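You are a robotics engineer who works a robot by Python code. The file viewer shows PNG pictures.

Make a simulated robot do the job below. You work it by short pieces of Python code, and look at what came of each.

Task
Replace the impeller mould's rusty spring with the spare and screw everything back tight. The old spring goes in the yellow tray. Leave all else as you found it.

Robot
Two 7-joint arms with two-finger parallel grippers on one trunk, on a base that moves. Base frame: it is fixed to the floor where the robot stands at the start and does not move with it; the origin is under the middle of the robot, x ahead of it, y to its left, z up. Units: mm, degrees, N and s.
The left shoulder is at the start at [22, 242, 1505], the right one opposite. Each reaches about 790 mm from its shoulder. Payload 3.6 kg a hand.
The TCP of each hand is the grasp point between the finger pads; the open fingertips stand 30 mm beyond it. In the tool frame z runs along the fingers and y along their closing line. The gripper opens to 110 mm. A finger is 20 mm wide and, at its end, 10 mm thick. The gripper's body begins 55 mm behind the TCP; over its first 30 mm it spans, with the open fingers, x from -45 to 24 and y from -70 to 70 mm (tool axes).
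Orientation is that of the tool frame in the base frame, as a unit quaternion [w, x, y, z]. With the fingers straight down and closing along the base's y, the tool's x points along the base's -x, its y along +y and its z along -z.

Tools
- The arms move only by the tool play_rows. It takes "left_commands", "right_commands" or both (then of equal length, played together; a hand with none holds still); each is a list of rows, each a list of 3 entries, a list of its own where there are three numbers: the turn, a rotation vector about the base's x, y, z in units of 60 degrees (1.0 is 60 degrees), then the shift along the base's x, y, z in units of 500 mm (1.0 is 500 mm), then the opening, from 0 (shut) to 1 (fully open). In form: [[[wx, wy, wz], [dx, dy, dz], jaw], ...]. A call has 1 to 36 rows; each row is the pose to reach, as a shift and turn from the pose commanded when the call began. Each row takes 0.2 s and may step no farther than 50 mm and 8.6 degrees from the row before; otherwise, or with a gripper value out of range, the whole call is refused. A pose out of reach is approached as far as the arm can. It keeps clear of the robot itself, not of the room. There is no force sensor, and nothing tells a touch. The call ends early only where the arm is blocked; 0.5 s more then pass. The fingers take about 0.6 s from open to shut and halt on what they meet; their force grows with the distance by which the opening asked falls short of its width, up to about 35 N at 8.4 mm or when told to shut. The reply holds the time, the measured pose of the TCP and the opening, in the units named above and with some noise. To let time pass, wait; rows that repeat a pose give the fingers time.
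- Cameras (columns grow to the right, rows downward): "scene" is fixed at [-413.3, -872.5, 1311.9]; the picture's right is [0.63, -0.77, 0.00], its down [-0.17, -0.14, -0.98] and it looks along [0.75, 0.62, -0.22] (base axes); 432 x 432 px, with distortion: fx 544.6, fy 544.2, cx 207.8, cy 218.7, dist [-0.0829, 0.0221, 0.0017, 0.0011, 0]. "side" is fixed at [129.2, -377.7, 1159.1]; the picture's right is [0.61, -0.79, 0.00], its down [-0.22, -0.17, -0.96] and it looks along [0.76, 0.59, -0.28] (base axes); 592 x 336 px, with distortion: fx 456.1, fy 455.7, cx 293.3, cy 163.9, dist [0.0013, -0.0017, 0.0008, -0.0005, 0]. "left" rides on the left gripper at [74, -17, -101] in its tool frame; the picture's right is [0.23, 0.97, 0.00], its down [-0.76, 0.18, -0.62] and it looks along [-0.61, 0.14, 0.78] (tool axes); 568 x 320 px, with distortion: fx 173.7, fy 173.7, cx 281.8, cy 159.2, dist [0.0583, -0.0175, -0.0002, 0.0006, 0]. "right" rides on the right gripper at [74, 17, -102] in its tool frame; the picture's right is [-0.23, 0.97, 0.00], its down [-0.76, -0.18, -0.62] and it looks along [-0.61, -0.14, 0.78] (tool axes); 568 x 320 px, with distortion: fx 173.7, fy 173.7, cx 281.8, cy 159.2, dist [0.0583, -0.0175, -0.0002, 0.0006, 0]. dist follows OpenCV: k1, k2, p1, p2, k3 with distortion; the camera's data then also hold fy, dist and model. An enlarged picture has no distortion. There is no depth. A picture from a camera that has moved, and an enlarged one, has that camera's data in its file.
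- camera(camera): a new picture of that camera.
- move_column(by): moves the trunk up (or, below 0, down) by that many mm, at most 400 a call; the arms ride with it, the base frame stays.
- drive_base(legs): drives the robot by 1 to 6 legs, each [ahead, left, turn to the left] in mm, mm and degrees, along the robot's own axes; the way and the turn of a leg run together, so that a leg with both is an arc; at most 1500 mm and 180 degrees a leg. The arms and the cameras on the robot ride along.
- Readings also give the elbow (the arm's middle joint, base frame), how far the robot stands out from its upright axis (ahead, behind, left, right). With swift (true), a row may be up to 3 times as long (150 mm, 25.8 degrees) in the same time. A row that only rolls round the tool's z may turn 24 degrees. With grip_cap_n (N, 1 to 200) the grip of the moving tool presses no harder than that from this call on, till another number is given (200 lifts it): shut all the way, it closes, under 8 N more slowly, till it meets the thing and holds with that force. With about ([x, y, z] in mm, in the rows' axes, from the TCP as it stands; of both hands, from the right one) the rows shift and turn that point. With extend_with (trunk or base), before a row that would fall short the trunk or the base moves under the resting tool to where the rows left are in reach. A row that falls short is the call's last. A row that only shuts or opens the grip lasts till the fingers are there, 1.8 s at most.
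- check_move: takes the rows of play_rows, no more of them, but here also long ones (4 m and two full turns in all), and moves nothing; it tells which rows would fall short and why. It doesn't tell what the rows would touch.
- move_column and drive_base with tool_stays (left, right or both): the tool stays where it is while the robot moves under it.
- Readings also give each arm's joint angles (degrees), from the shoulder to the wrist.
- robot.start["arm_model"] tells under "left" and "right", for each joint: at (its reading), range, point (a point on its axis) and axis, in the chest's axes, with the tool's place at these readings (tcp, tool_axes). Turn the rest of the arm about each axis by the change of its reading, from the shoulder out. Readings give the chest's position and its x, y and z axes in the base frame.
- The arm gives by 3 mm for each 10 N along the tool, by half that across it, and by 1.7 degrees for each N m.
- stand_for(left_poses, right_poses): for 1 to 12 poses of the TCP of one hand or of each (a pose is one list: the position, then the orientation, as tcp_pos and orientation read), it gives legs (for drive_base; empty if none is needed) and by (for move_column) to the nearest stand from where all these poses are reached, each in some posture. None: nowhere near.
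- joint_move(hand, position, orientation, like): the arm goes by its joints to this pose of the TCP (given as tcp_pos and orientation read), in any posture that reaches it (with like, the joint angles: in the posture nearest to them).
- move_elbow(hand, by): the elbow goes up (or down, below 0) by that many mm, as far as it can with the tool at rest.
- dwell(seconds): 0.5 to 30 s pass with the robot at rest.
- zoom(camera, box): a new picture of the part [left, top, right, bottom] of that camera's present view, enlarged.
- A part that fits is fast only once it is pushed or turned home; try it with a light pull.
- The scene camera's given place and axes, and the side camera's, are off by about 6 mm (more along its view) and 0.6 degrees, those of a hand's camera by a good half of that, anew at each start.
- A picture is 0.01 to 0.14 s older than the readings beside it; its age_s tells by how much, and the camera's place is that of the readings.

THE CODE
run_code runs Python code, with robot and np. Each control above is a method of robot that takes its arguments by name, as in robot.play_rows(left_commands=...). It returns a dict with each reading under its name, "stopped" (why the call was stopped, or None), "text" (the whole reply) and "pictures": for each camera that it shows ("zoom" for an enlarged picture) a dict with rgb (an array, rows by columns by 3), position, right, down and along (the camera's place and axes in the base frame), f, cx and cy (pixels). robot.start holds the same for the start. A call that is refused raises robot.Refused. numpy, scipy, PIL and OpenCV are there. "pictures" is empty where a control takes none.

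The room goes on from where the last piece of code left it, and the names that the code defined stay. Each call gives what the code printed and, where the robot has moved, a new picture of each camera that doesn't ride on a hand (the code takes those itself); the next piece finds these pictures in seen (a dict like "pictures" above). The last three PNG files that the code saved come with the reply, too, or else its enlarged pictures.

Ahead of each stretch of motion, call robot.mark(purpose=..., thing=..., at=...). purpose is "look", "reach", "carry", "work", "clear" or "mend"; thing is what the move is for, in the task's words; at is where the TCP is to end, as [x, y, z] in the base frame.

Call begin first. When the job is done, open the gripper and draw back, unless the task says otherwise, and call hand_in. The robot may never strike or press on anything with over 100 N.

Request:
begin()

```text
The code runs in /workdir/runs/start0.
time: 0.0
left_tcp_pos: [434.7, 151.3, 1103.7]
left_orientation: [-0.001, 0.0, 1.0, 0.0]
left_width: 109.9
left_joint angles: [20.6, -8.6, -6.8, 88.1, 48.6, -140.9, 62.1]
left_elbow: [154.1, 188.7, 1225.4]
right_tcp_pos: [379.0, -156.6, 1081.4]
right_orientation: [0.0, -0.001, 1.0, 0.0]
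right_width: 110.2
right_joint angles: [66.4, 35.0, -102.3, 98.7, -138.1, 81.1, -132.5]
right_elbow: [269.2, -399.0, 1389.4]
trunk travel left (down, up): [-618.0, 145.0]
robot x, y, heading: [-1.1, 1.5, 0.1]
stands out: [493.0, 270.0, 302.0, 467.0]
chest position: [2.5, 0.7, 1505.3]
chest axes: [[1.0, 0.0, -0.0056], [0.0, 1.0, 0.0001], [0.0056, -0.0001, 1.0]]
at 0 s; pictures: scene, side
```

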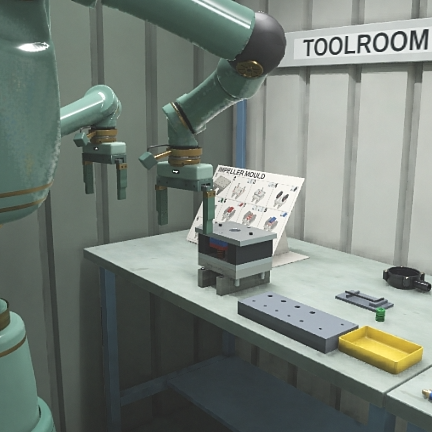

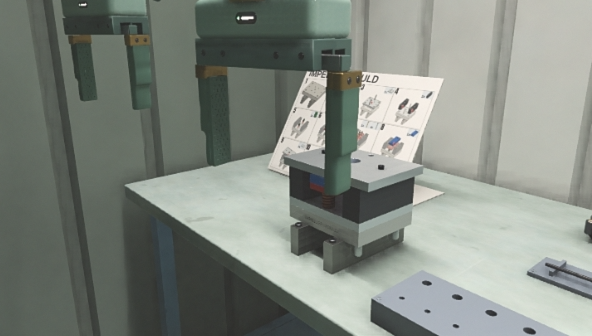

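```python
from PIL import Image
import cv2
print(robot.start.keys())
print(robot.start['arm_model'])
def sv(p,name,s=1):
    im=Image.fromarray(p['rgb'])
    if s!=1: im=im.resize((int(im.width*s),int(im.height*s)),Image.LANCZOS)
    im.save(name)
L=robot.camera(camera='left')['pictures']['left']
R=robot.camera(camera='right')['pictures']['right']
sv(L,'l.png',2); sv(R,'r.png',2)
z=robot.zoom(camera='scene',box=[180,150,320,290])['pictures']['zoom']
print(z['rgb'].shape,{k:v for k,v in z.items() if k!='rgb'})
sv(z,'z.png',2)
```

```text
dict_keys(['stopped', 'text', 'time', 'left_tcp_pos', 'left_orientation', 'left_width', 'left_joint angles', 'left_elbow', 'right_tcp_pos', 'right_orientation', 'right_width', 'right_joint angles', 'right_elbow', 'trunk travel left (down, up)', 'robot x, y, heading', 'stands out', 'chest position', 'chest axes', 'pictures', 'arm_model'])
{'left': {'at': [20.61, -8.64, -6.82, 88.13, 48.59, -140.87, 62.05], 'range': [[-66.0, 170.0], [-23.0, 147.0], [-147.0, 147.0], [2.0, 144.0], [-164.0, 164.0], [-164.0, 164.0], [-172.0, 172.0]], 'point': [[19.4, 173.8, 0.2], [19.4, 241.8, 0.2], [52.0, 227.7, -86.4], [155.0, 191.5, -277.7], [250.4, 176.0, -274.1], [433.3, 152.0, -208.3], [433.5, 152.0, -263.3]], 'axis': [[0.0, -1.0, 0.0001], [0.9359, 0.0, 0.3524], [-0.3484, 0.1503, 0.9252], [-0.1637, -0.9816, 0.0979], [-0.9339, 0.1222, -0.3361], [-0.7674, -0.406, 0.4963], [-0.005, -0.0002, 1.0]], 'slides': [False, False, False, False, False, False, False], 'tcp': [434.2, 152.1, -398.3], 'tool_axes': [[-1.0, -0.0002, -0.005], [-0.0002, 1.0, 0.0002], [0.005, 0.0002, -1.0]]}, 'right': {'at': [66.36, 34.96, -102.27, 98.68, -138.09, 81.07, -132.46], 'range': [[-66.0, 170.0], [-23.0, 147.0], [-147.0, 147.0], [2.0, 144.0], [-164.0, 164.0], [-164.0, 164.0], [-172.0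, 172.0]], 'point': [[19.4, -173.6, 0.3], [19.4, -241.6, 0.3], [89.7, -295.2, -30.5], [266.2, -397.0, -114.4], [318.2, -329.1, -159.3], [378.9, -157.1, -230.7], [379.2, -157.1, -285.7]], 'axis': [[0.0, -1.0, 0.0001], [-0.4006, -0.0001, -0.9162], [0.7509, -0.573, -0.3283], [0.5031, 0.1743, 0.8465], [0.3095, 0.8782, -0.3648], [-0.6361, 0.5846, -0.5036], [0.0054, 0.0001, -1.0]], 'slides': [False, False, False, False, False, False, False], 'tcp': [379.9, -157.1, -420.7], 'tool_axes': [[-1.0, 0.0, -0.0054], [0.0, 1.0, 0.0001], [0.0054, 0.0001, -1.0]]}}
(432, 432, 3) {'position': array([-413.3, -872.5, 1311.9]), 'right': array([ 0.6347, -0.7728,  0.    ]), 'down': array([-0.1697, -0.1394, -0.9756]), 'along': array([ 0.7539,  0.6192, -0.2196]), 'f': 1671.3, 'cx': 85.7, 'cy': 212.1, 'age_s': 0.029}
at 0 s; pictures: l.png, r.png, z.png
```

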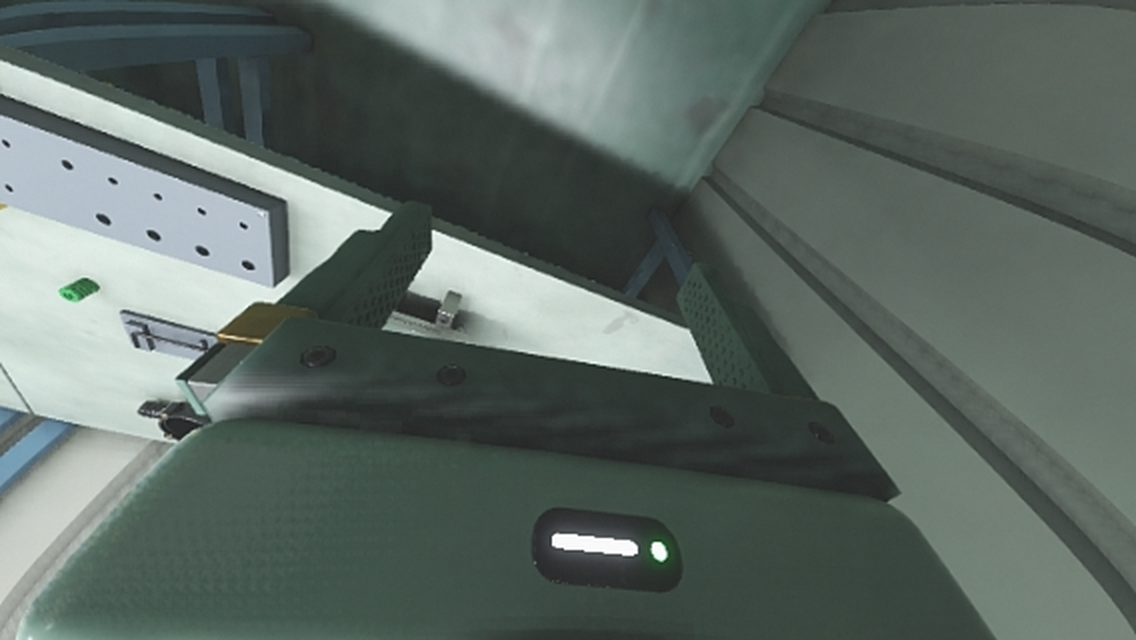

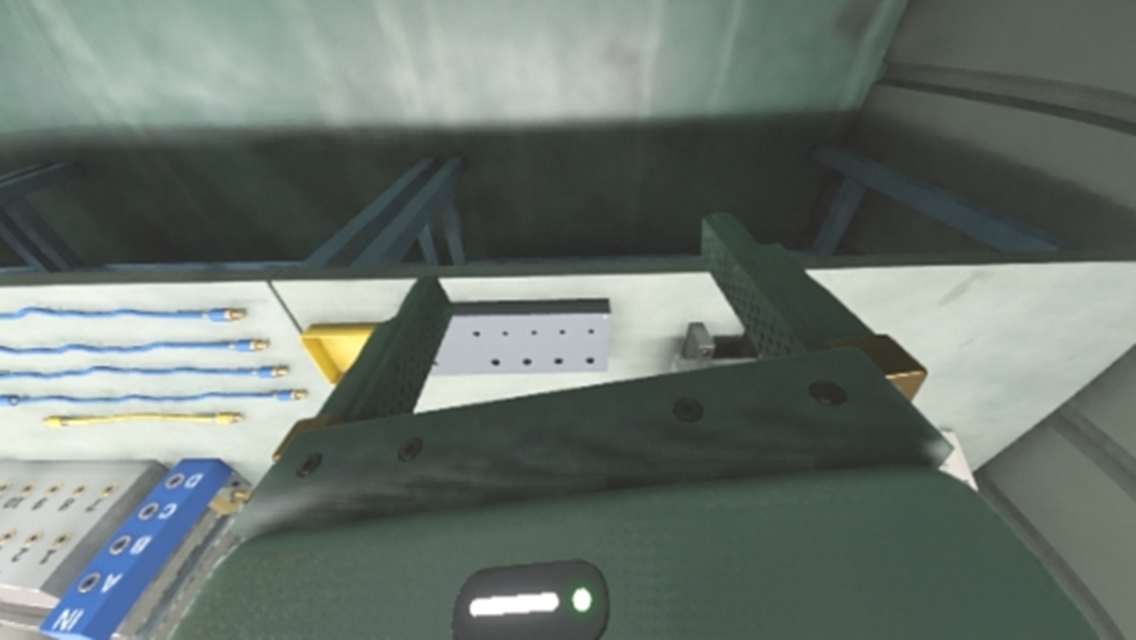

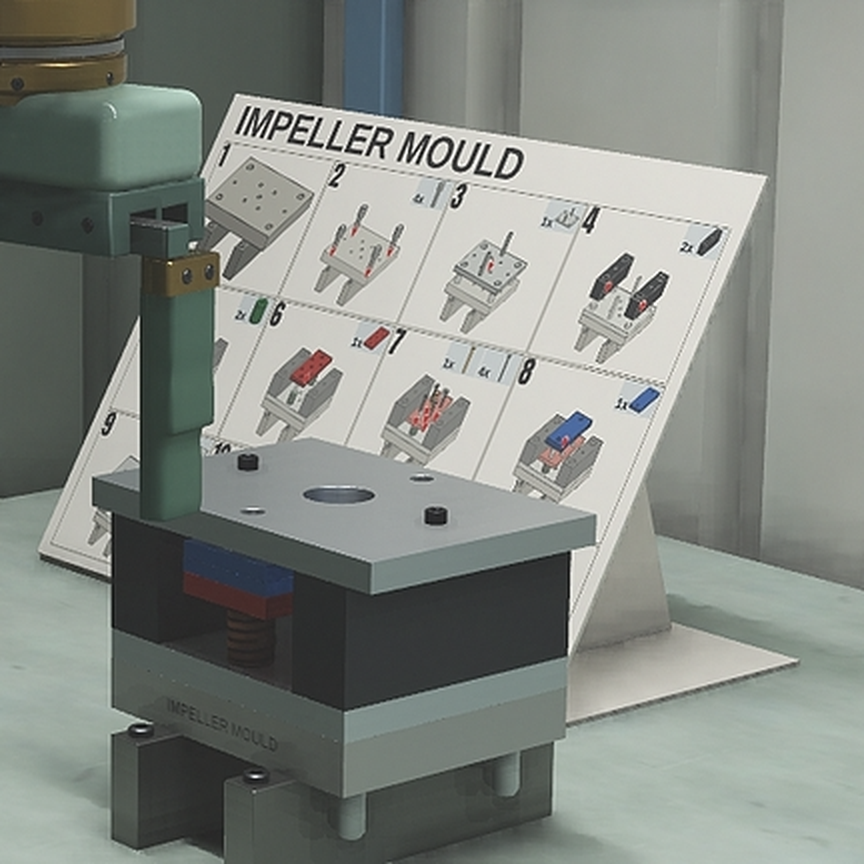

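```python
def Z(cam,box,name,s=2):
    z=robot.zoom(camera=cam,box=box)['pictures']['zoom']
    sv(z,name,s); return z
a=Z('scene',[235,172,307,244],'a.png',2.3)
b=Z('scene',[185,165,257,237],'b.png',2.3)
c=Z('side',[265,65,455,205],'c.png',2)
```

```text
at 0 s; pictures: a.png, b.png, c.png
```

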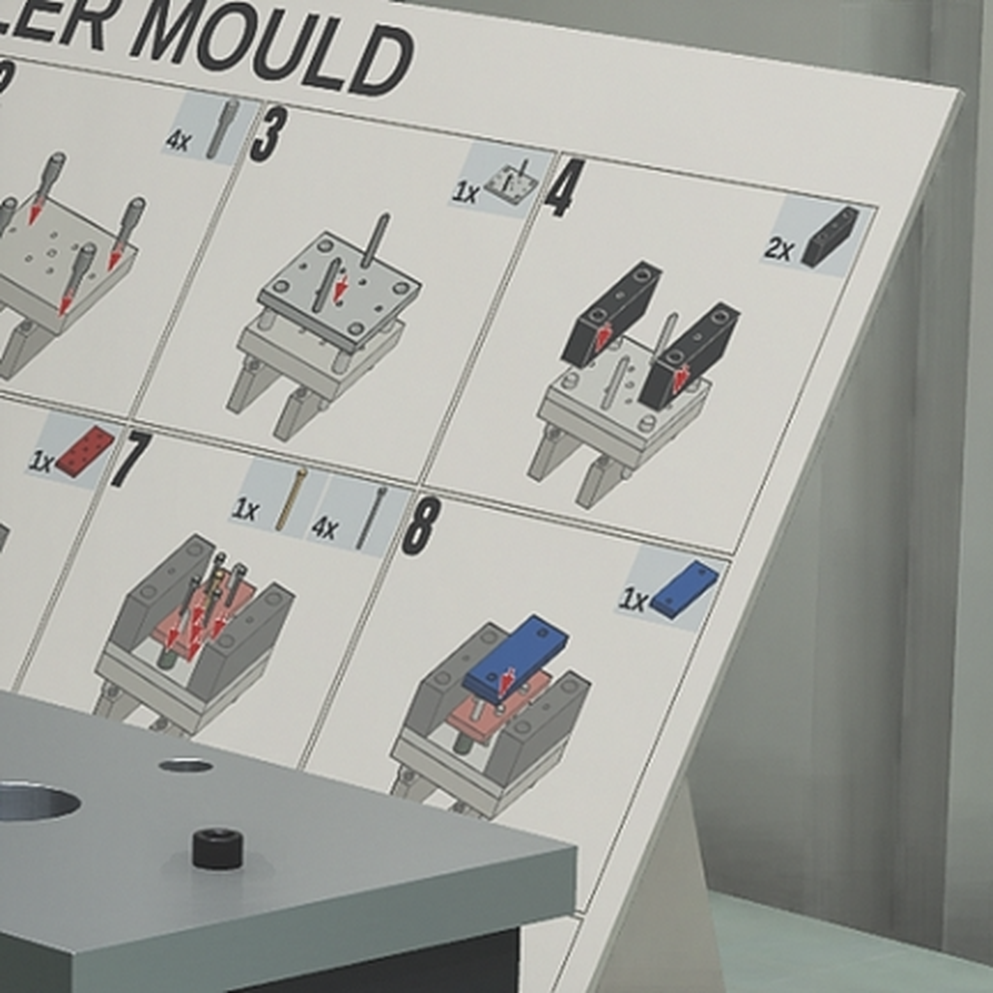

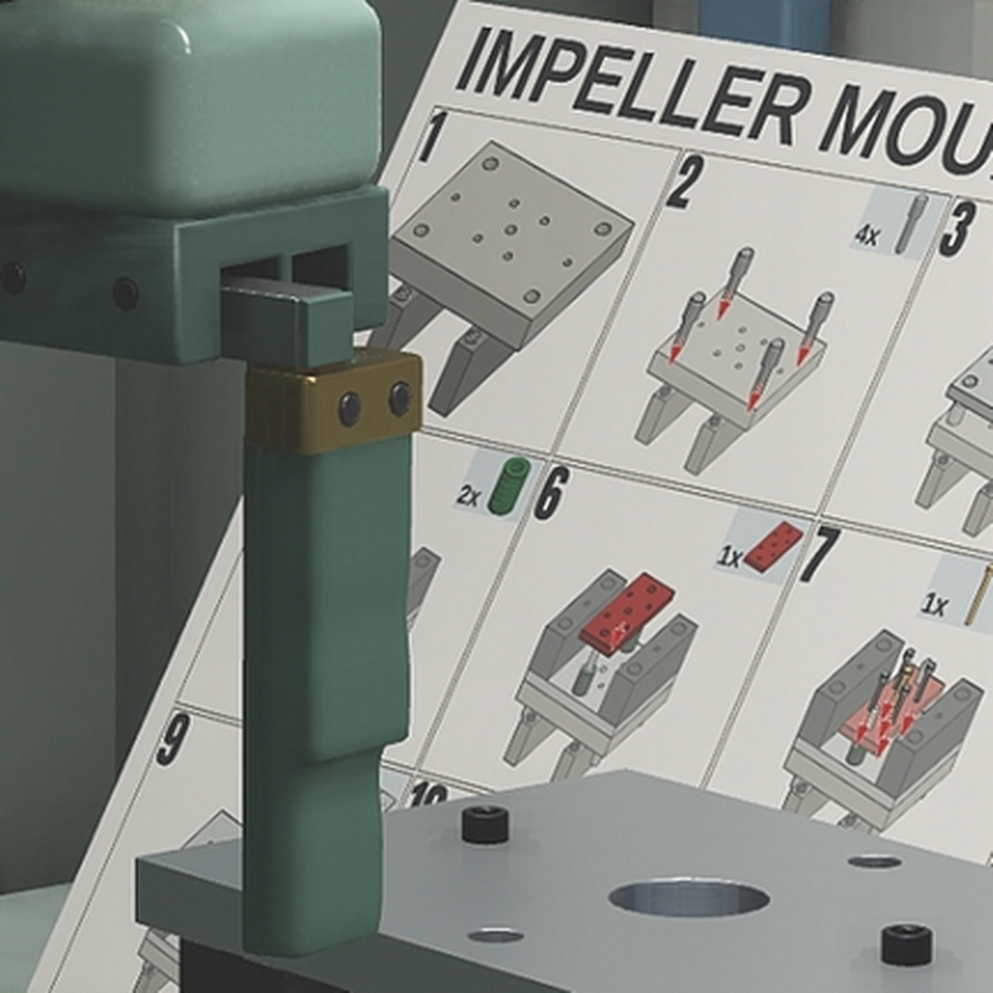

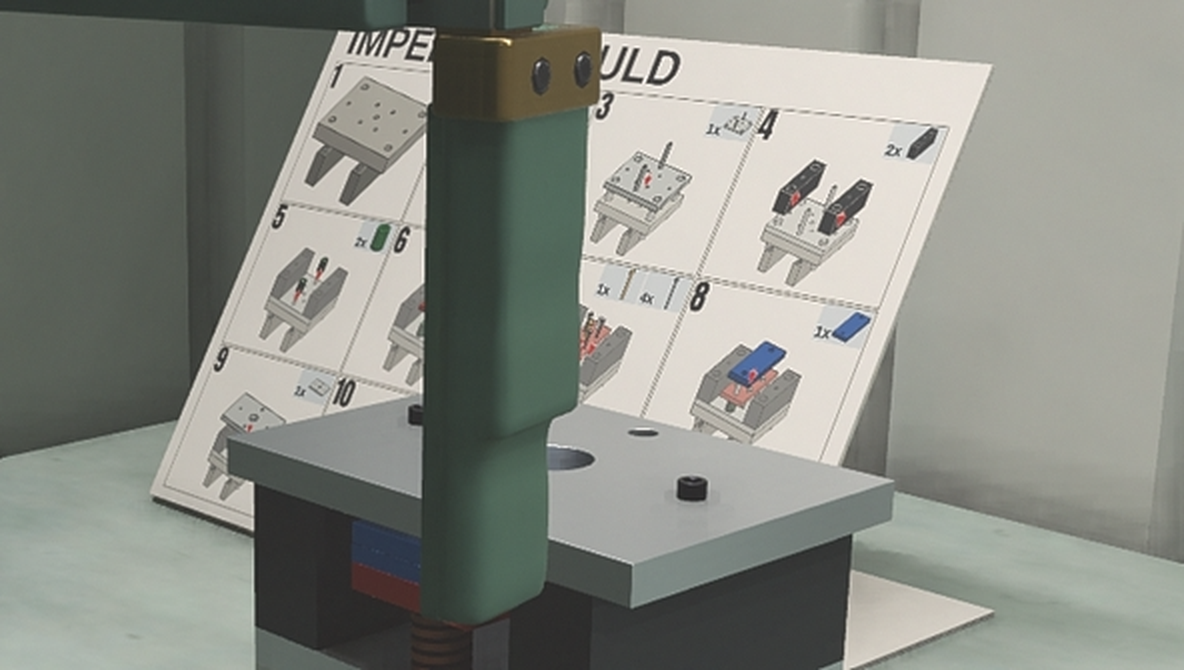

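```python
a=Z('side',[270,140,440,280],'a.png',2.3)
b=Z('scene',[320,255,432,367],'b.png',2.3)
c=Z('side',[490,220,592,320],'c.png',2)
```

```text
at 0 s; pictures: a.png, b.png, c.png
```

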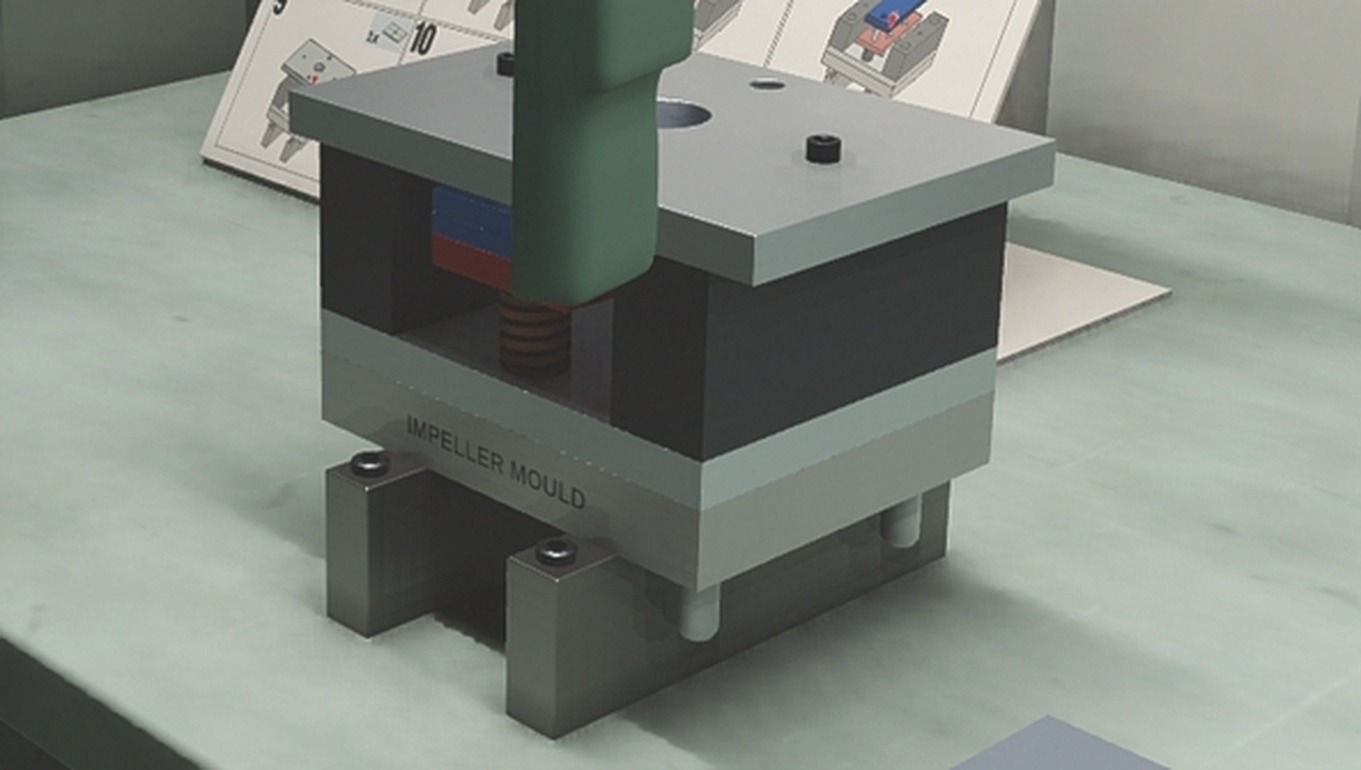

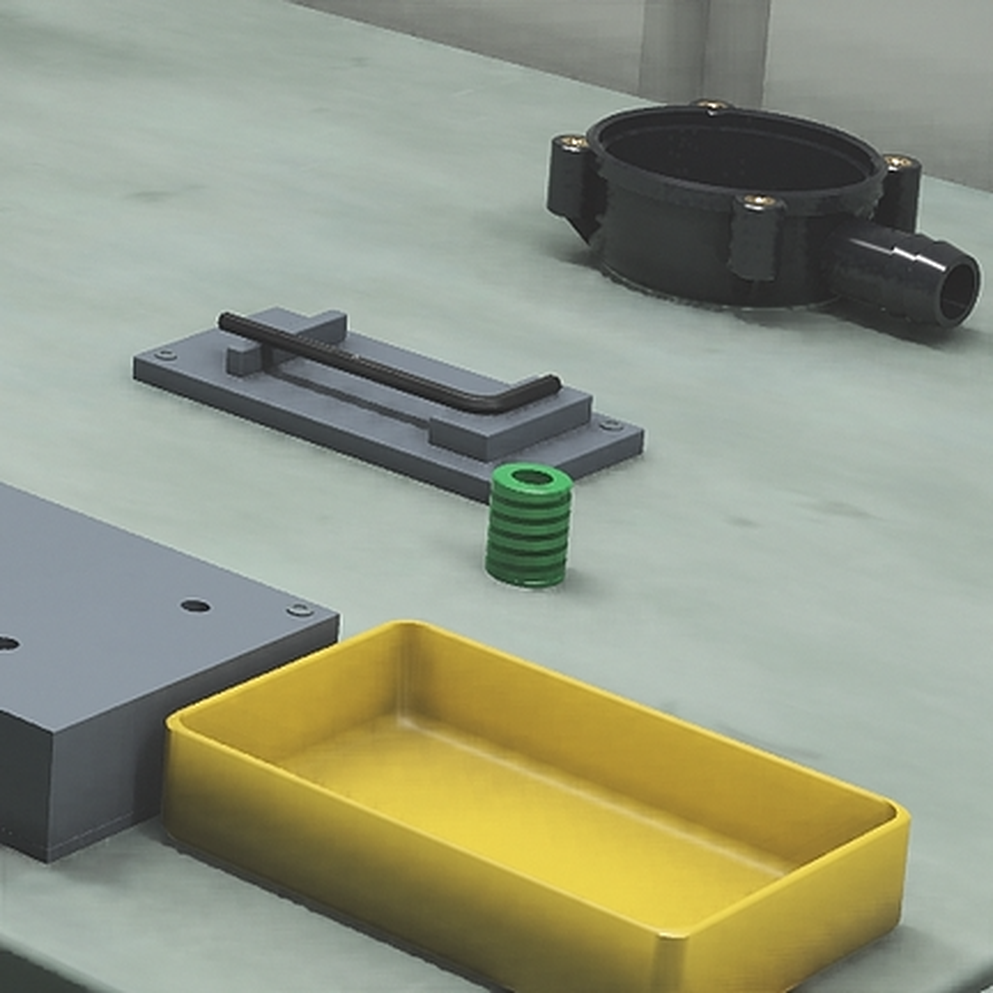

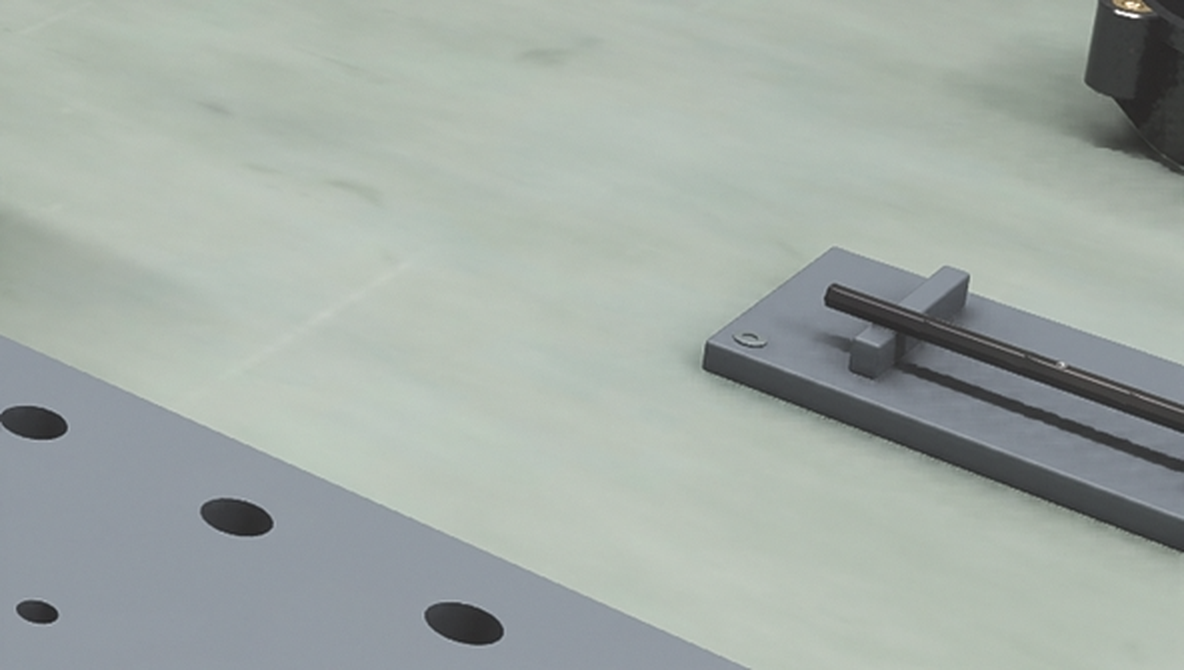

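```python
from scipy.spatial.transform import Rotation as Rot
from scipy.optimize import least_squares
np.set_printoptions(precision=2,suppress=True,linewidth=160)
def ray(p,u,v,s=1):
    u=(u+0.5)/s-0.5; v=(v+0.5)/s-0.5
    d=np.array(p['along'])+np.array(p['right'])*(u-p['cx'])/p['f']+np.array(p['down'])*(v-p['cy'])/p['f']
    return np.array(p['position'],float),d/np.linalg.norm(d)
def proj(p,X,s=1):
    X=np.atleast_2d(X)-np.array(p['position'])
    z=X@np.array(p['along'])
    uv=np.stack([X@np.array(p['right'])/z*p['f']+p['cx'],X@np.array(p['down'])/z*p['f']+p['cy']],1)
    return (uv+0.5)*s-0.5
def tri(rs):
    A=np.zeros((3,3));b=np.zeros(3)
    for o,d in rs:
        M=np.eye(3)-np.outer(d,d);A+=M;b+=M@o
    X=np.linalg.solve(A,b)
    return X,[round(float(np.linalg.norm(np.cross(X-o,d))),2) for o,d in rs]
def onz(r,z):
    o,d=r; return o+d*(z-o[2])/d[2]
S0=z; D0=a; S1=b; D1=c
for n,(p,q) in dict(FL=((92,477),(290,92)),FR=((372,562),(755,236)),BR=((596,512),(1055,139)),sR=((436,510),(823,140)),hB=((422,478),(767,84)),railL=((140,848),(368,637)),stand=((800,661),(1171,292)),pill=((351,841),(700,641))).items():
    print(n,tri([ray(S0,*p,2),ray(D0,*q,2.3)]))
for n,(p,q) in dict(hold=((134,358),(706,343)),keyend=((222,320),(830,296)),ring=((165,355),(750,340))).items():
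    print(n,tri([ray(S1,*p,2.3),ray(D1,*q,2)]))
print(robot.start['pictures']['scene'].keys())
print({k:v for k,v in L.items() if k!='rgb'})
a=Z('scene',[230,280,370,360],'a.png',2.6)
b=Z('side',[360,260,520,336],'b.png',2)
c=Z('scene',[330,275,402,330],'c.png',2.6)
```

```text
FL (array([643.79,  38.54, 976.17]), [1.76, 1.76])
FR (array([660.27, -97.43, 958.18]), [1.41, 1.41])
BR (array([ 790.05, -122.45,  957.76]), [1.14, 1.14])
sR (array([728.99, -80.77, 964.05]), [1.33, 1.33])
hB (array([786.05, -33.13, 959.96]), [1.13, 1.13])
railL (array([672.77,  34.68, 800.5 ]), [2.67, 2.67])
stand (array([1105.09,  -54.84,  805.43]), [2.22, 2.22])
pill (array([691.14, -68.21, 823.35]), [3.12, 3.12])
hold (array([ 836.12, -280.19,  805.72]), [2.99, 2.99])
keyend (array([ 849.6 , -301.46,  818.96]), [2.85, 2.85])
ring (array([ 840.08, -288.3 ,  807.49]), [3.0, 3.0])
dict_keys(['position', 'right', 'down', 'along', 'f', 'cx', 'cy', 'fy', 'dist', 'model', 'age_s', 'rgb'])
{'position': array([ 362.5,  133.8, 1204.4]), 'right': array([-0.23,  0.97,  0.  ]), 'down': array([0.76, 0.18, 0.62]), 'along': array([ 0.61,  0.14, -0.78]), 'f': 173.7, 'cx': 281.8, 'cy': 159.2, 'fy': 173.7, 'dist': array([ 0.06, -0.02, -0.  ,  0.  ,  0.  ]), 'model': 'radial', 'age_s': 0.044}
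at 0 s; pictures: a.png, b.png, c.png
```

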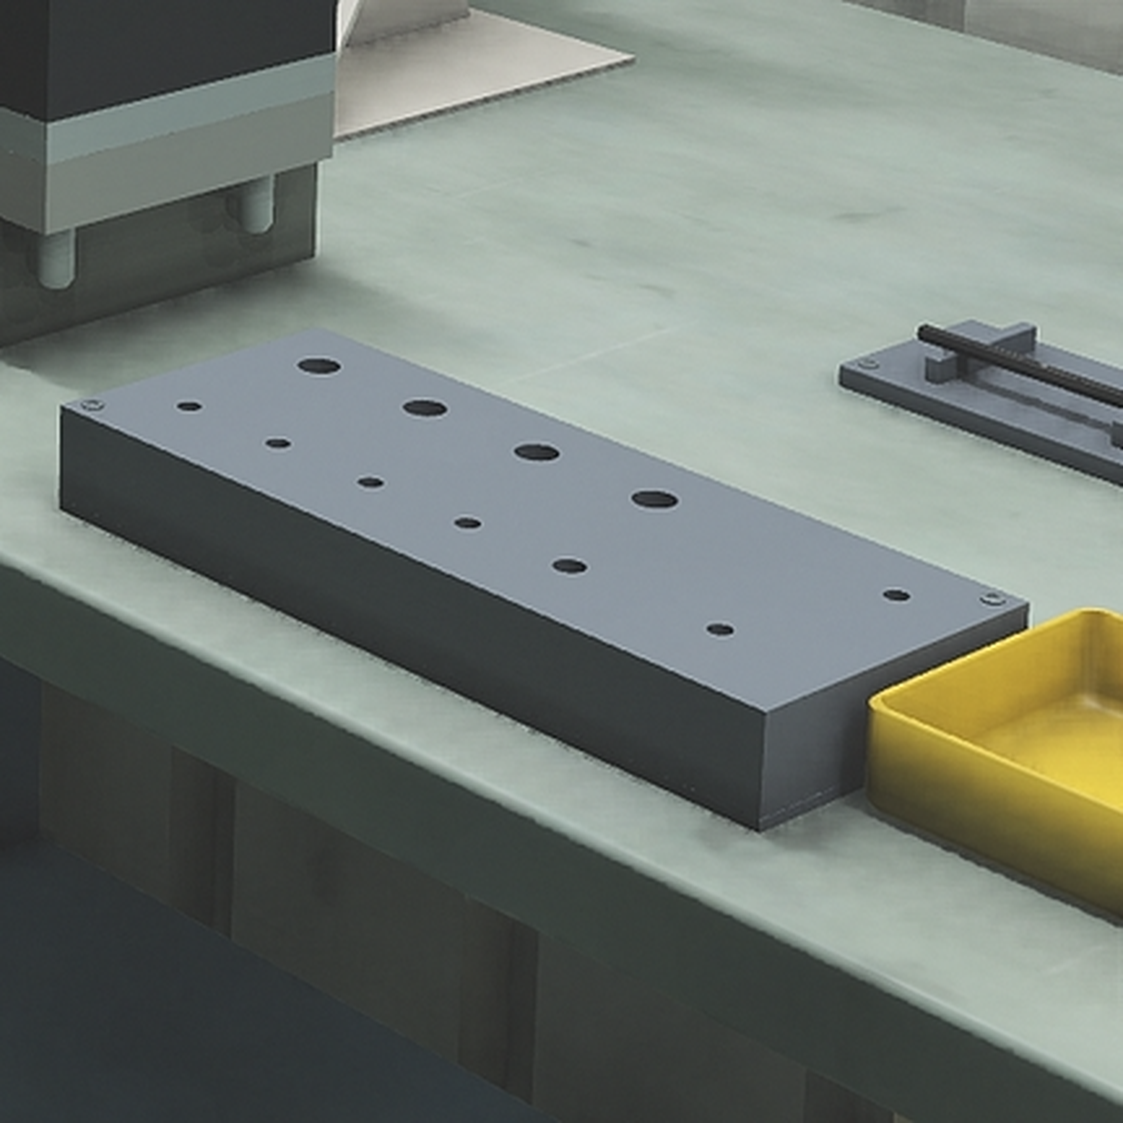

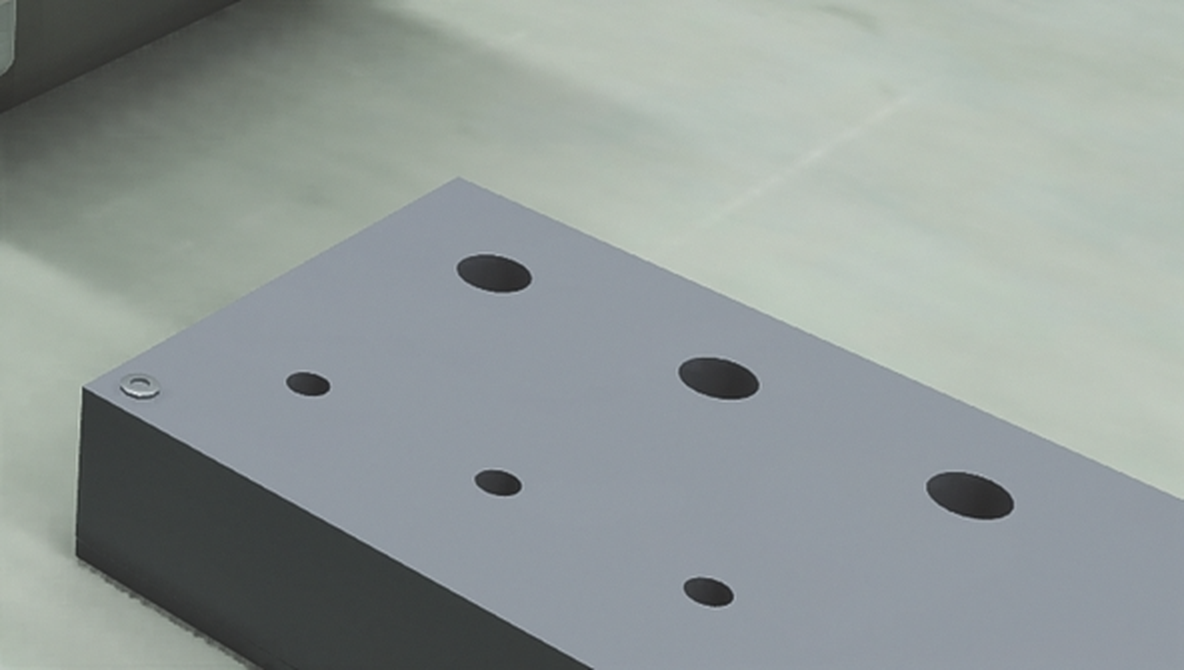

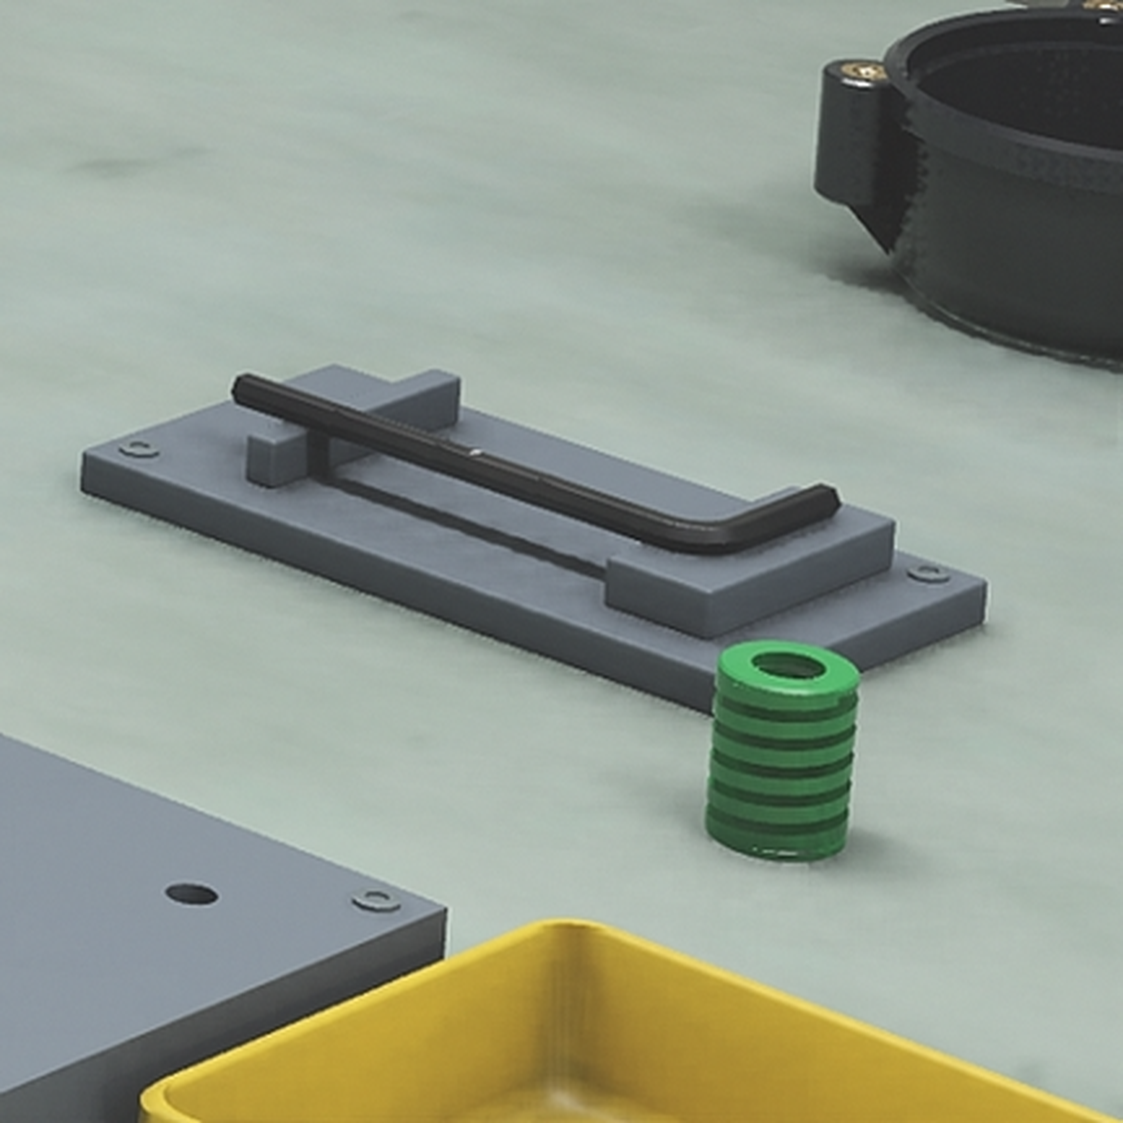

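```python
S2=a; D2=b; S3=c
L0=Z('left',[0,40,160,140],'a.png',2)
L1=Z('left',[20,130,130,200],'b.png',2)
R0=Z('right',[200,135,320,200],'c.png',2)
print({k:v for k,v in L0.items() if k!='rgb'})
```

```text
{'position': array([ 362.5,  133.8, 1204.4]), 'right': array([-0.23,  0.97,  0.  ]), 'down': array([0.76, 0.18, 0.62]), 'along': array([ 0.61,  0.14, -0.78]), 'f': 559.9, 'cx': 921.3, 'cy': 378.3, 'age_s': 0.044}
at 0 s; pictures: a.png, b.png, c.png
```

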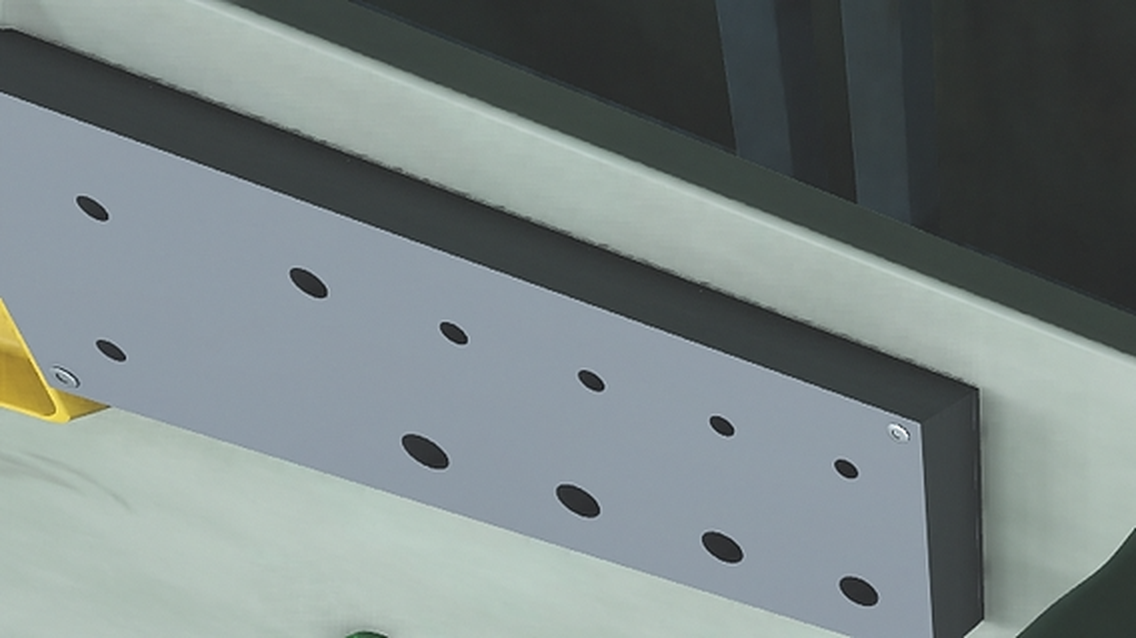

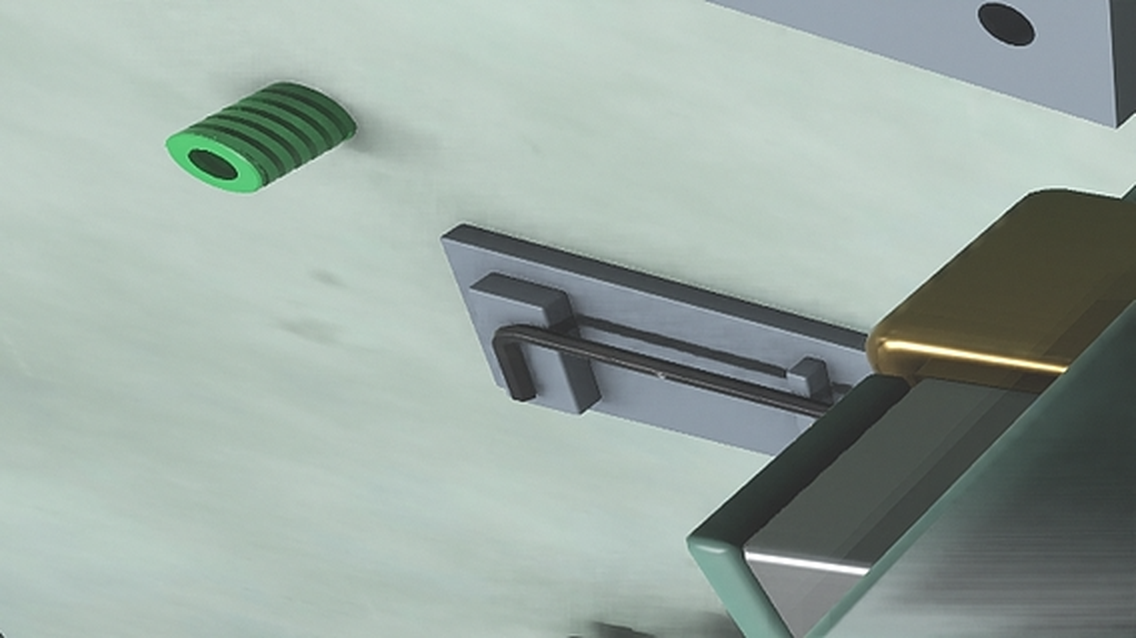

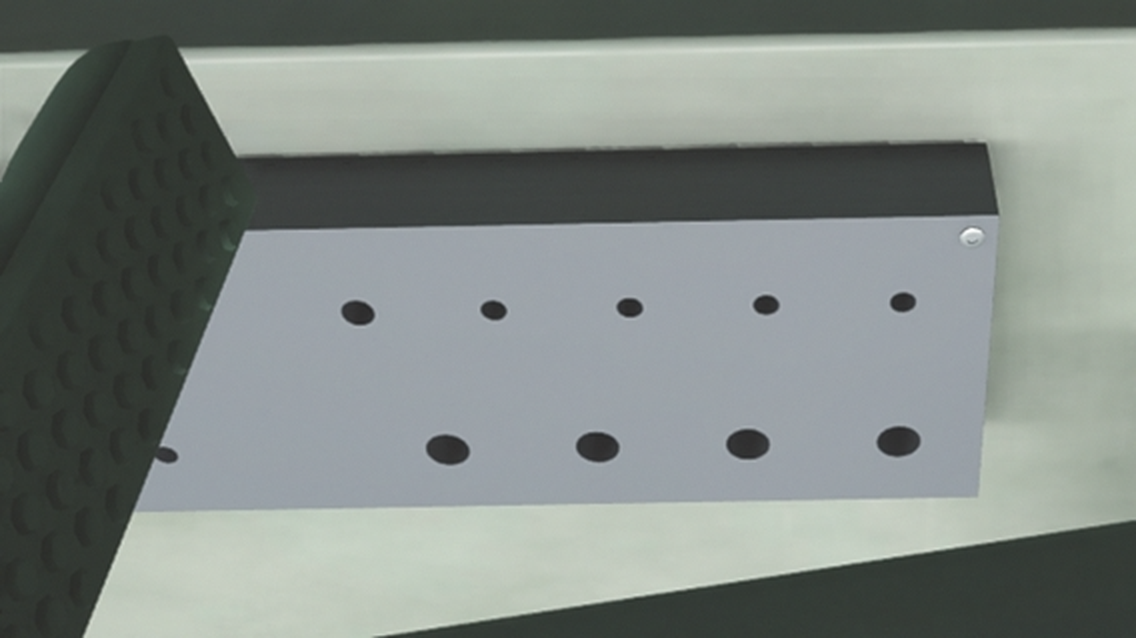

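```python
def blob(p,u,v,s,r=12,dark=True):
    g=p['rgb'].astype(float).mean(2)
    u0=(u+0.5)/s-0.5; v0=(v+0.5)/s-0.5
    x0=max(int(u0-r),0);y0=max(int(v0-r),0)
    w=g[y0:int(v0+r)+1,x0:int(u0+r)+1]
    if not dark: w=-w
    lo=np.percentile(w,2); hi=np.median(np.r_[w[0],w[-1],w[:,0],w[:,-1]])
    k=4; W=cv2.resize(w,None,fx=k,fy=k,interpolation=cv2.INTER_CUBIC)
    m=(W<lo+(hi-lo)*0.62).astype(np.uint8)
    n,lab=cv2.connectedComponents(m)
    l=lab[int((v0-y0+.5)*k),int((u0-x0+.5)*k)]
    if l==0: return u,v
    yy,xx=np.nonzero(lab==l)
    uu=(xx.mean()+.5)/k-.5+x0; vv=(yy.mean()+.5)/k-.5+y0
    return (uu+.5)*s-.5,(vv+.5)*s-.5
OBS=[]
def ob(cam,p,s,pts,bl=0,sig=0.5):
    for n,(u,v) in pts.items():
        if bl: u,v=blob(p,u,v,s,bl)
        OBS.append(dict(cam=cam,p={k:x for k,x in p.items() if k!='rgb'},n=n,u=(u+.5)/s-.5,v=(v+.5)/s-.5,sig=sig))
ob('scene',S2,2.6,dict(p1=(189,406),p2=(278,443),p3=(370,482),p4=(467,523),p5=(569,566),s1=(720,630),s2=(896,595),g1=(319,366),g2=(425,408),g3=(536,452),g4=(654,499)),bl=13,sig=.3)
ob('side',D2,2,dict(p1=(308,384),p2=(498,482),p3=(708,592),g1=(494,273),g2=(719,378),g3=(970,495)),bl=28,sig=.4)
ob('left',L0,2,dict(p1=(846,468),p2=(722,426),p3=(591,380),p4=(454,333),p5=(308,283),s1=(92,208),s2=(111,351),g1=(859,591),g2=(722,547),g3=(578,500),g4=(425,451)),bl=16,sig=.3)
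ob('right',R0,2,dict(p1=(903,302),p2=(766,305),p3=(630,307),p4=(494,310),p5=(358,313),g1=(899,441),g2=(748,444),g3=(597,447),g4=(448,450)),bl=16,sig=.3)
ob('scene',S2,2.6,dict(rk0=(60,405),rk0b=(60,509)),sig=.7)
ob('side',D2,2,dict(rk0=(83,387),rk0b=(77,555),rk1=(459,177)),sig=.7)
ob('left',L0,2,dict(rk0=(920,424),rk0b=(979,388)),sig=.7)
ob('right',R0,2,dict(rk0=(998,215),rk0b=(986,143),rk1=(978,496)),sig=.7)
ob('scene',S3,2.6,dict(spare=(789,665),hold=(82,451),keyend=(238,390),keytip=(833,499),blk=(709,591)),sig=1)
ob('left',L1,2,dict(spare=(213,164),keytip=(524,396),blk=(470,288)),sig=1)
ob('side',D1,2,dict(hold=(706,343),keyend=(830,296)),sig=1)
ob('scene',S0,2,dict(FR=(372,562),BR=(596,512),sR=(436,510),hB=(422,478),stand=(800,661),pill=(351,841)),sig=.7)
ob('side',D0,2.3,dict(FR=(755,236),BR=(1055,139),sR=(823,140),hB=(767,84),stand=(1171,292),pill=(700,641)),sig=.7)
CAMS=['scene','side','left','right']
CC={c:np.zeros(6) for c in CAMS}
def corr(p,cam,c=None):
    c=CC[cam] if c is None else c
    M=np.stack([p['right'],p['down'],p['along']],1)
    U,_,Vt=np.linalg.svd(M); M=U@Vt
    q=dict(p); q['position']=np.array(p['position'])+M@c[:3]
    M2=M@Rot.from_rotvec(np.radians(c[3:])).as_matrix()
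    q['right'],q['down'],q['along']=M2.T
    return q
PT={}
def BA(extra=None,verbose=True):
    names=sorted({o['n'] for o in OBS})
    for n in names:
        if n not in PT: PT[n]=tri([ray(corr(o['p'],o['cam']),o['u'],o['v']) for o in OBS if o['n']==n])[0]
    x0=np.r_[np.concatenate([CC[c] for c in CAMS]),np.concatenate([PT[n] for n in names])]
    def f(x):
        C={c:x[6*i:6*i+6] for i,c in enumerate(CAMS)}; P={n:x[24+3*i:27+3*i] for i,n in enumerate(names)}
        r=[];cache={}
        for o in OBS:
            k=(o['cam'],tuple(o['p']['position']),o['p']['cx'],o['p']['cy'])
            if k not in cache: cache[k]=corr(o['p'],o['cam'],C[o['cam']])
            r+=list((proj(cache[k],P[o['n']])[0]-[o['u'],o['v']])/o['sig'])
        for c in CAMS:
            s=np.array([4,4,7,.4,.4,.4])*(1 if c in('scene','side') else .55)
            r+=list(C[c]/s)
        if extra: r+=list(extra(P))
        return np.array(r)
    s=least_squares(f,x0,loss='soft_l1',f_scale=2)
    for i,c in enumerate(CAMS): CC[c]=s.x[6*i:6*i+6]
    for i,n in enumerate(names): PT[n]=s.x[24+3*i:27+3*i]
    r=f(s.x)
    if verbose:
        print('rms',np.sqrt(np.mean(r**2)),CC)
        for n in names: print(n,PT[n])
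        for i,o in enumerate(OBS):
            if np.hypot(*r[2*i:2*i+2])>3: print('bad',o['cam'],o['n'],r[2*i:2*i+2])
def ex(P):
    ns=['p1','p2','p3','p4','p5','s1','s2','g1','g2','g3','g4','rk0','rk1']
    m=np.mean([P[n][2] for n in ns])
    return [(P[n][2]-m)/.1 for n in ns]+[(P['FR'][2]-P['BR'][2])/.1,(P['FR'][2]-P['hB'][2])/.1,(P['rk0'][0]-P['rk0b'][0])/.2,(P['rk0'][1]-P['rk0b'][1])/.2]
BA(ex)
```

```text
rms 0.3275491178225148 {'scene': array([ 2.29, -1.78,  7.03, -0.09, -0.24, -0.23]), 'side': array([-1.4 ,  1.13, -7.3 ,  0.  , -0.55,  0.26]), 'left': array([ 0.96,  2.32, -2.07, -0.11, -0.29,  0.06]), 'right': array([-1.31, -2.14,  3.53, -0.08, -0.1 ,  0.01])}
BR [ 795.23 -113.63  954.17]
FR [665.96 -87.79 954.17]
blk [ 815.36 -392.52  815.53]
g1 [ 659.77 -185.03  833.39]
g2 [ 650.71 -228.93  833.38]
g3 [ 641.64 -272.85  833.37]
g4 [ 632.55 -316.75  833.37]
hB [798.98 -18.01 954.16]
hold [ 829.75 -276.45  806.39]
keyend [ 844.28 -297.4   818.56]
keytip [ 860.03 -394.58  818.44]
p1 [ 606.21 -173.88  833.41]
p2 [ 598.57 -210.97  833.4 ]
p3 [ 590.91 -248.04  833.39]
p4 [ 583.25 -285.1   833.4 ]
p5 [ 575.58 -322.22  833.39]
pill [688.73 -63.07 821.67]
rk0 [ 582.26 -143.67  833.37]
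rk0b [ 582.33 -143.72  799.84]
rk1 [ 689.02 -165.88  833.38]
s1 [ 564.91 -373.89  833.39]
s2 [ 615.53 -399.67  833.37]
sR [737.93 -69.04 959.34]
spare [ 766.18 -425.08  827.04]
stand [1113.92  -42.29  799.47]
at 0 s; pictures: none, as the robot has not moved
```

```python
d=PT['p1']-PT['p5']; yaw=np.degrees(np.arctan2(d[1],d[0]))-90; print(yaw)
sc=corr(S0,'scene'); sd=corr(D0,'side')
zt=954.2
for n,uv in dict(FL=(92,477),FR=(372,562),BR=(596,512),BL=(312,437),C=(339,494),hF=(254,511),hB=(422,478),Cl=(303,494),Cr=(375,494)).items(): print(n,onz(ray(sc,*uv,2),zt))
for n,uv in dict(FL=(290,92),FR=(755,236),BR=(1055,139)).items(): print(n,onz(ray(sd,*uv,2.3),zt))
print('sL',onz(ray(sc,248,457,2),959.5))
C0=onz(ray(sc,339,494,2),zt)
def RZ(a): return Rot.from_euler('z',a,degrees=True).as_matrix()
Bm=RZ(yaw); EX,EY,EZ=Bm.T
def toM(X): return (np.array(X)-[C0[0],C0[1],0])@Bm
def frM(m): return Bm@np.array(m,float)+[C0[0],C0[1],0]
def onpl(r,P,n):
    o,d=r; return o+d*((P-o)@n)/(d@n)
for n in ['FR','BR','sR','hB','pill','keyend','keytip','blk','hold','spare','p1','p5','s1','s2','g1','rk0','rk1','stand']: print(n,toM(PT[n]))
xf=toM(PT['FR'])[0]
for n,uv in dict(tpb=(753,286),r0=(321,145),r0b=(322,308),r1=(392,333),r2=(611,421),r3=(703,462),sp=(700,510),cp=(697,590)).items(): print(n,toM(onpl(ray(sd,*uv,2.3),frM([xf,0,0]),EX)))
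for xx in (-60,-55,-50):
  for n,uv in dict(b0=(432,190),b1=(432,232),r=(432,264)).items(): print(xx,n,toM(onpl(ray(sd,*uv,2.3),frM([xx,0,0]),EX)))
s3=corr(S3,'scene')
for n,uv in dict(end=(238,390),bend=(712,541),tip=(833,499)).items(): print(n,toM(onz(ray(s3,*uv,2.6),818.5)))
s1=corr(S1,'scene')
for n,uv in dict(a=(165,718),b=(410,618),c=(910,808),d=(675,938)).items(): print(n,toM(onz(ray(s1,*uv,2.3),830)))
a=Z('scene',[198,215,262,279],'a.png',2.6)
b=Z('side',[285,160,385,220],'b.png',2)
c=Z('side',[340,148,420,180],'c.png',2)
```

```text
-11.667991747688873
FL [703.12  96.46 954.2 ]
FR [666.26 -87.78 954.2 ]
BR [ 796.53 -112.65  954.2 ]
BL [831.91  69.54 954.2 ]
C [750.07  -7.97 954.2 ]
hF [701.58   1.79 954.2 ]
hB [798.47 -18.56 954.2 ]
Cl [739.71   4.21 954.2 ]
Cr [760.43 -20.15 954.2 ]
FL [702.57  95.96 954.2 ]
FR [665.61 -87.88 954.2 ]
BR [ 794.61 -113.96  954.2 ]
sL [762.15  53.21 959.5 ]
FR [-66.22 -95.18 954.17]
BR [ 65.59 -94.35 954.17]
sR [  0.47 -62.26 959.34]
hB [ 49.94   0.06 954.16]
pill [-48.92 -66.37 821.67]
keyend [ 150.8  -264.4   818.56]
keytip [ 185.88 -356.39  818.44]
blk [ 141.72 -363.41  815.53]
hold [ 132.33 -246.82  806.39]
spare [ 100.14 -405.23  827.04]
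p1 [-107.33 -191.58  833.41]
p5 [-107.33 -343.05  833.39]
s1 [-107.33 -395.81  833.39]
s2 [ -52.54 -410.82  833.37]
g1 [ -52.62 -191.67  833.39]
rk0 [-136.9  -166.84  833.37]
rk1 [ -27.85 -167.    833.38]
stand [363.28  39.97 799.47]
tpb [-66.22 -95.1  940.48]
r0 [-66.22  78.92 939.71]
r0b [-66.22  79.22 886.1 ]
r1 [-66.22  45.85 887.24]
r2 [-66.22 -46.28 887.51]
r3 [-66.22 -80.34 886.45]
sp [-66.22 -79.89 872.27]
cp [-66.22 -79.84 848.5 ]
-60 b0 [-60.    34.77 934.3 ]
-60 b1 [-60.    34.72 921.12]
-60 r [-60.    34.67 911.  ]
-55 b0 [-55.    40.28 931.94]
-55 b1 [-55.    40.22 918.63]
-55 r [-55.    40.17 908.4 ]
-50 b0 [-50.    45.78 929.59]
-50 b1 [-50.    45.72 916.14]
-50 r [-50.    45.67 905.8 ]
end [ 150.55 -264.51  818.5 ]
bend [ 154.12 -355.22  818.5 ]
tip [ 185.71 -356.49  818.5 ]
a [-104.44 -442.43  830.  ]
b [ -10.02 -443.94  830.  ]
c [  -9.29 -577.53  830.  ]
d [-106.33 -579.29  830.  ]
at 0 s; pictures: a.png, b.png, c.png
```

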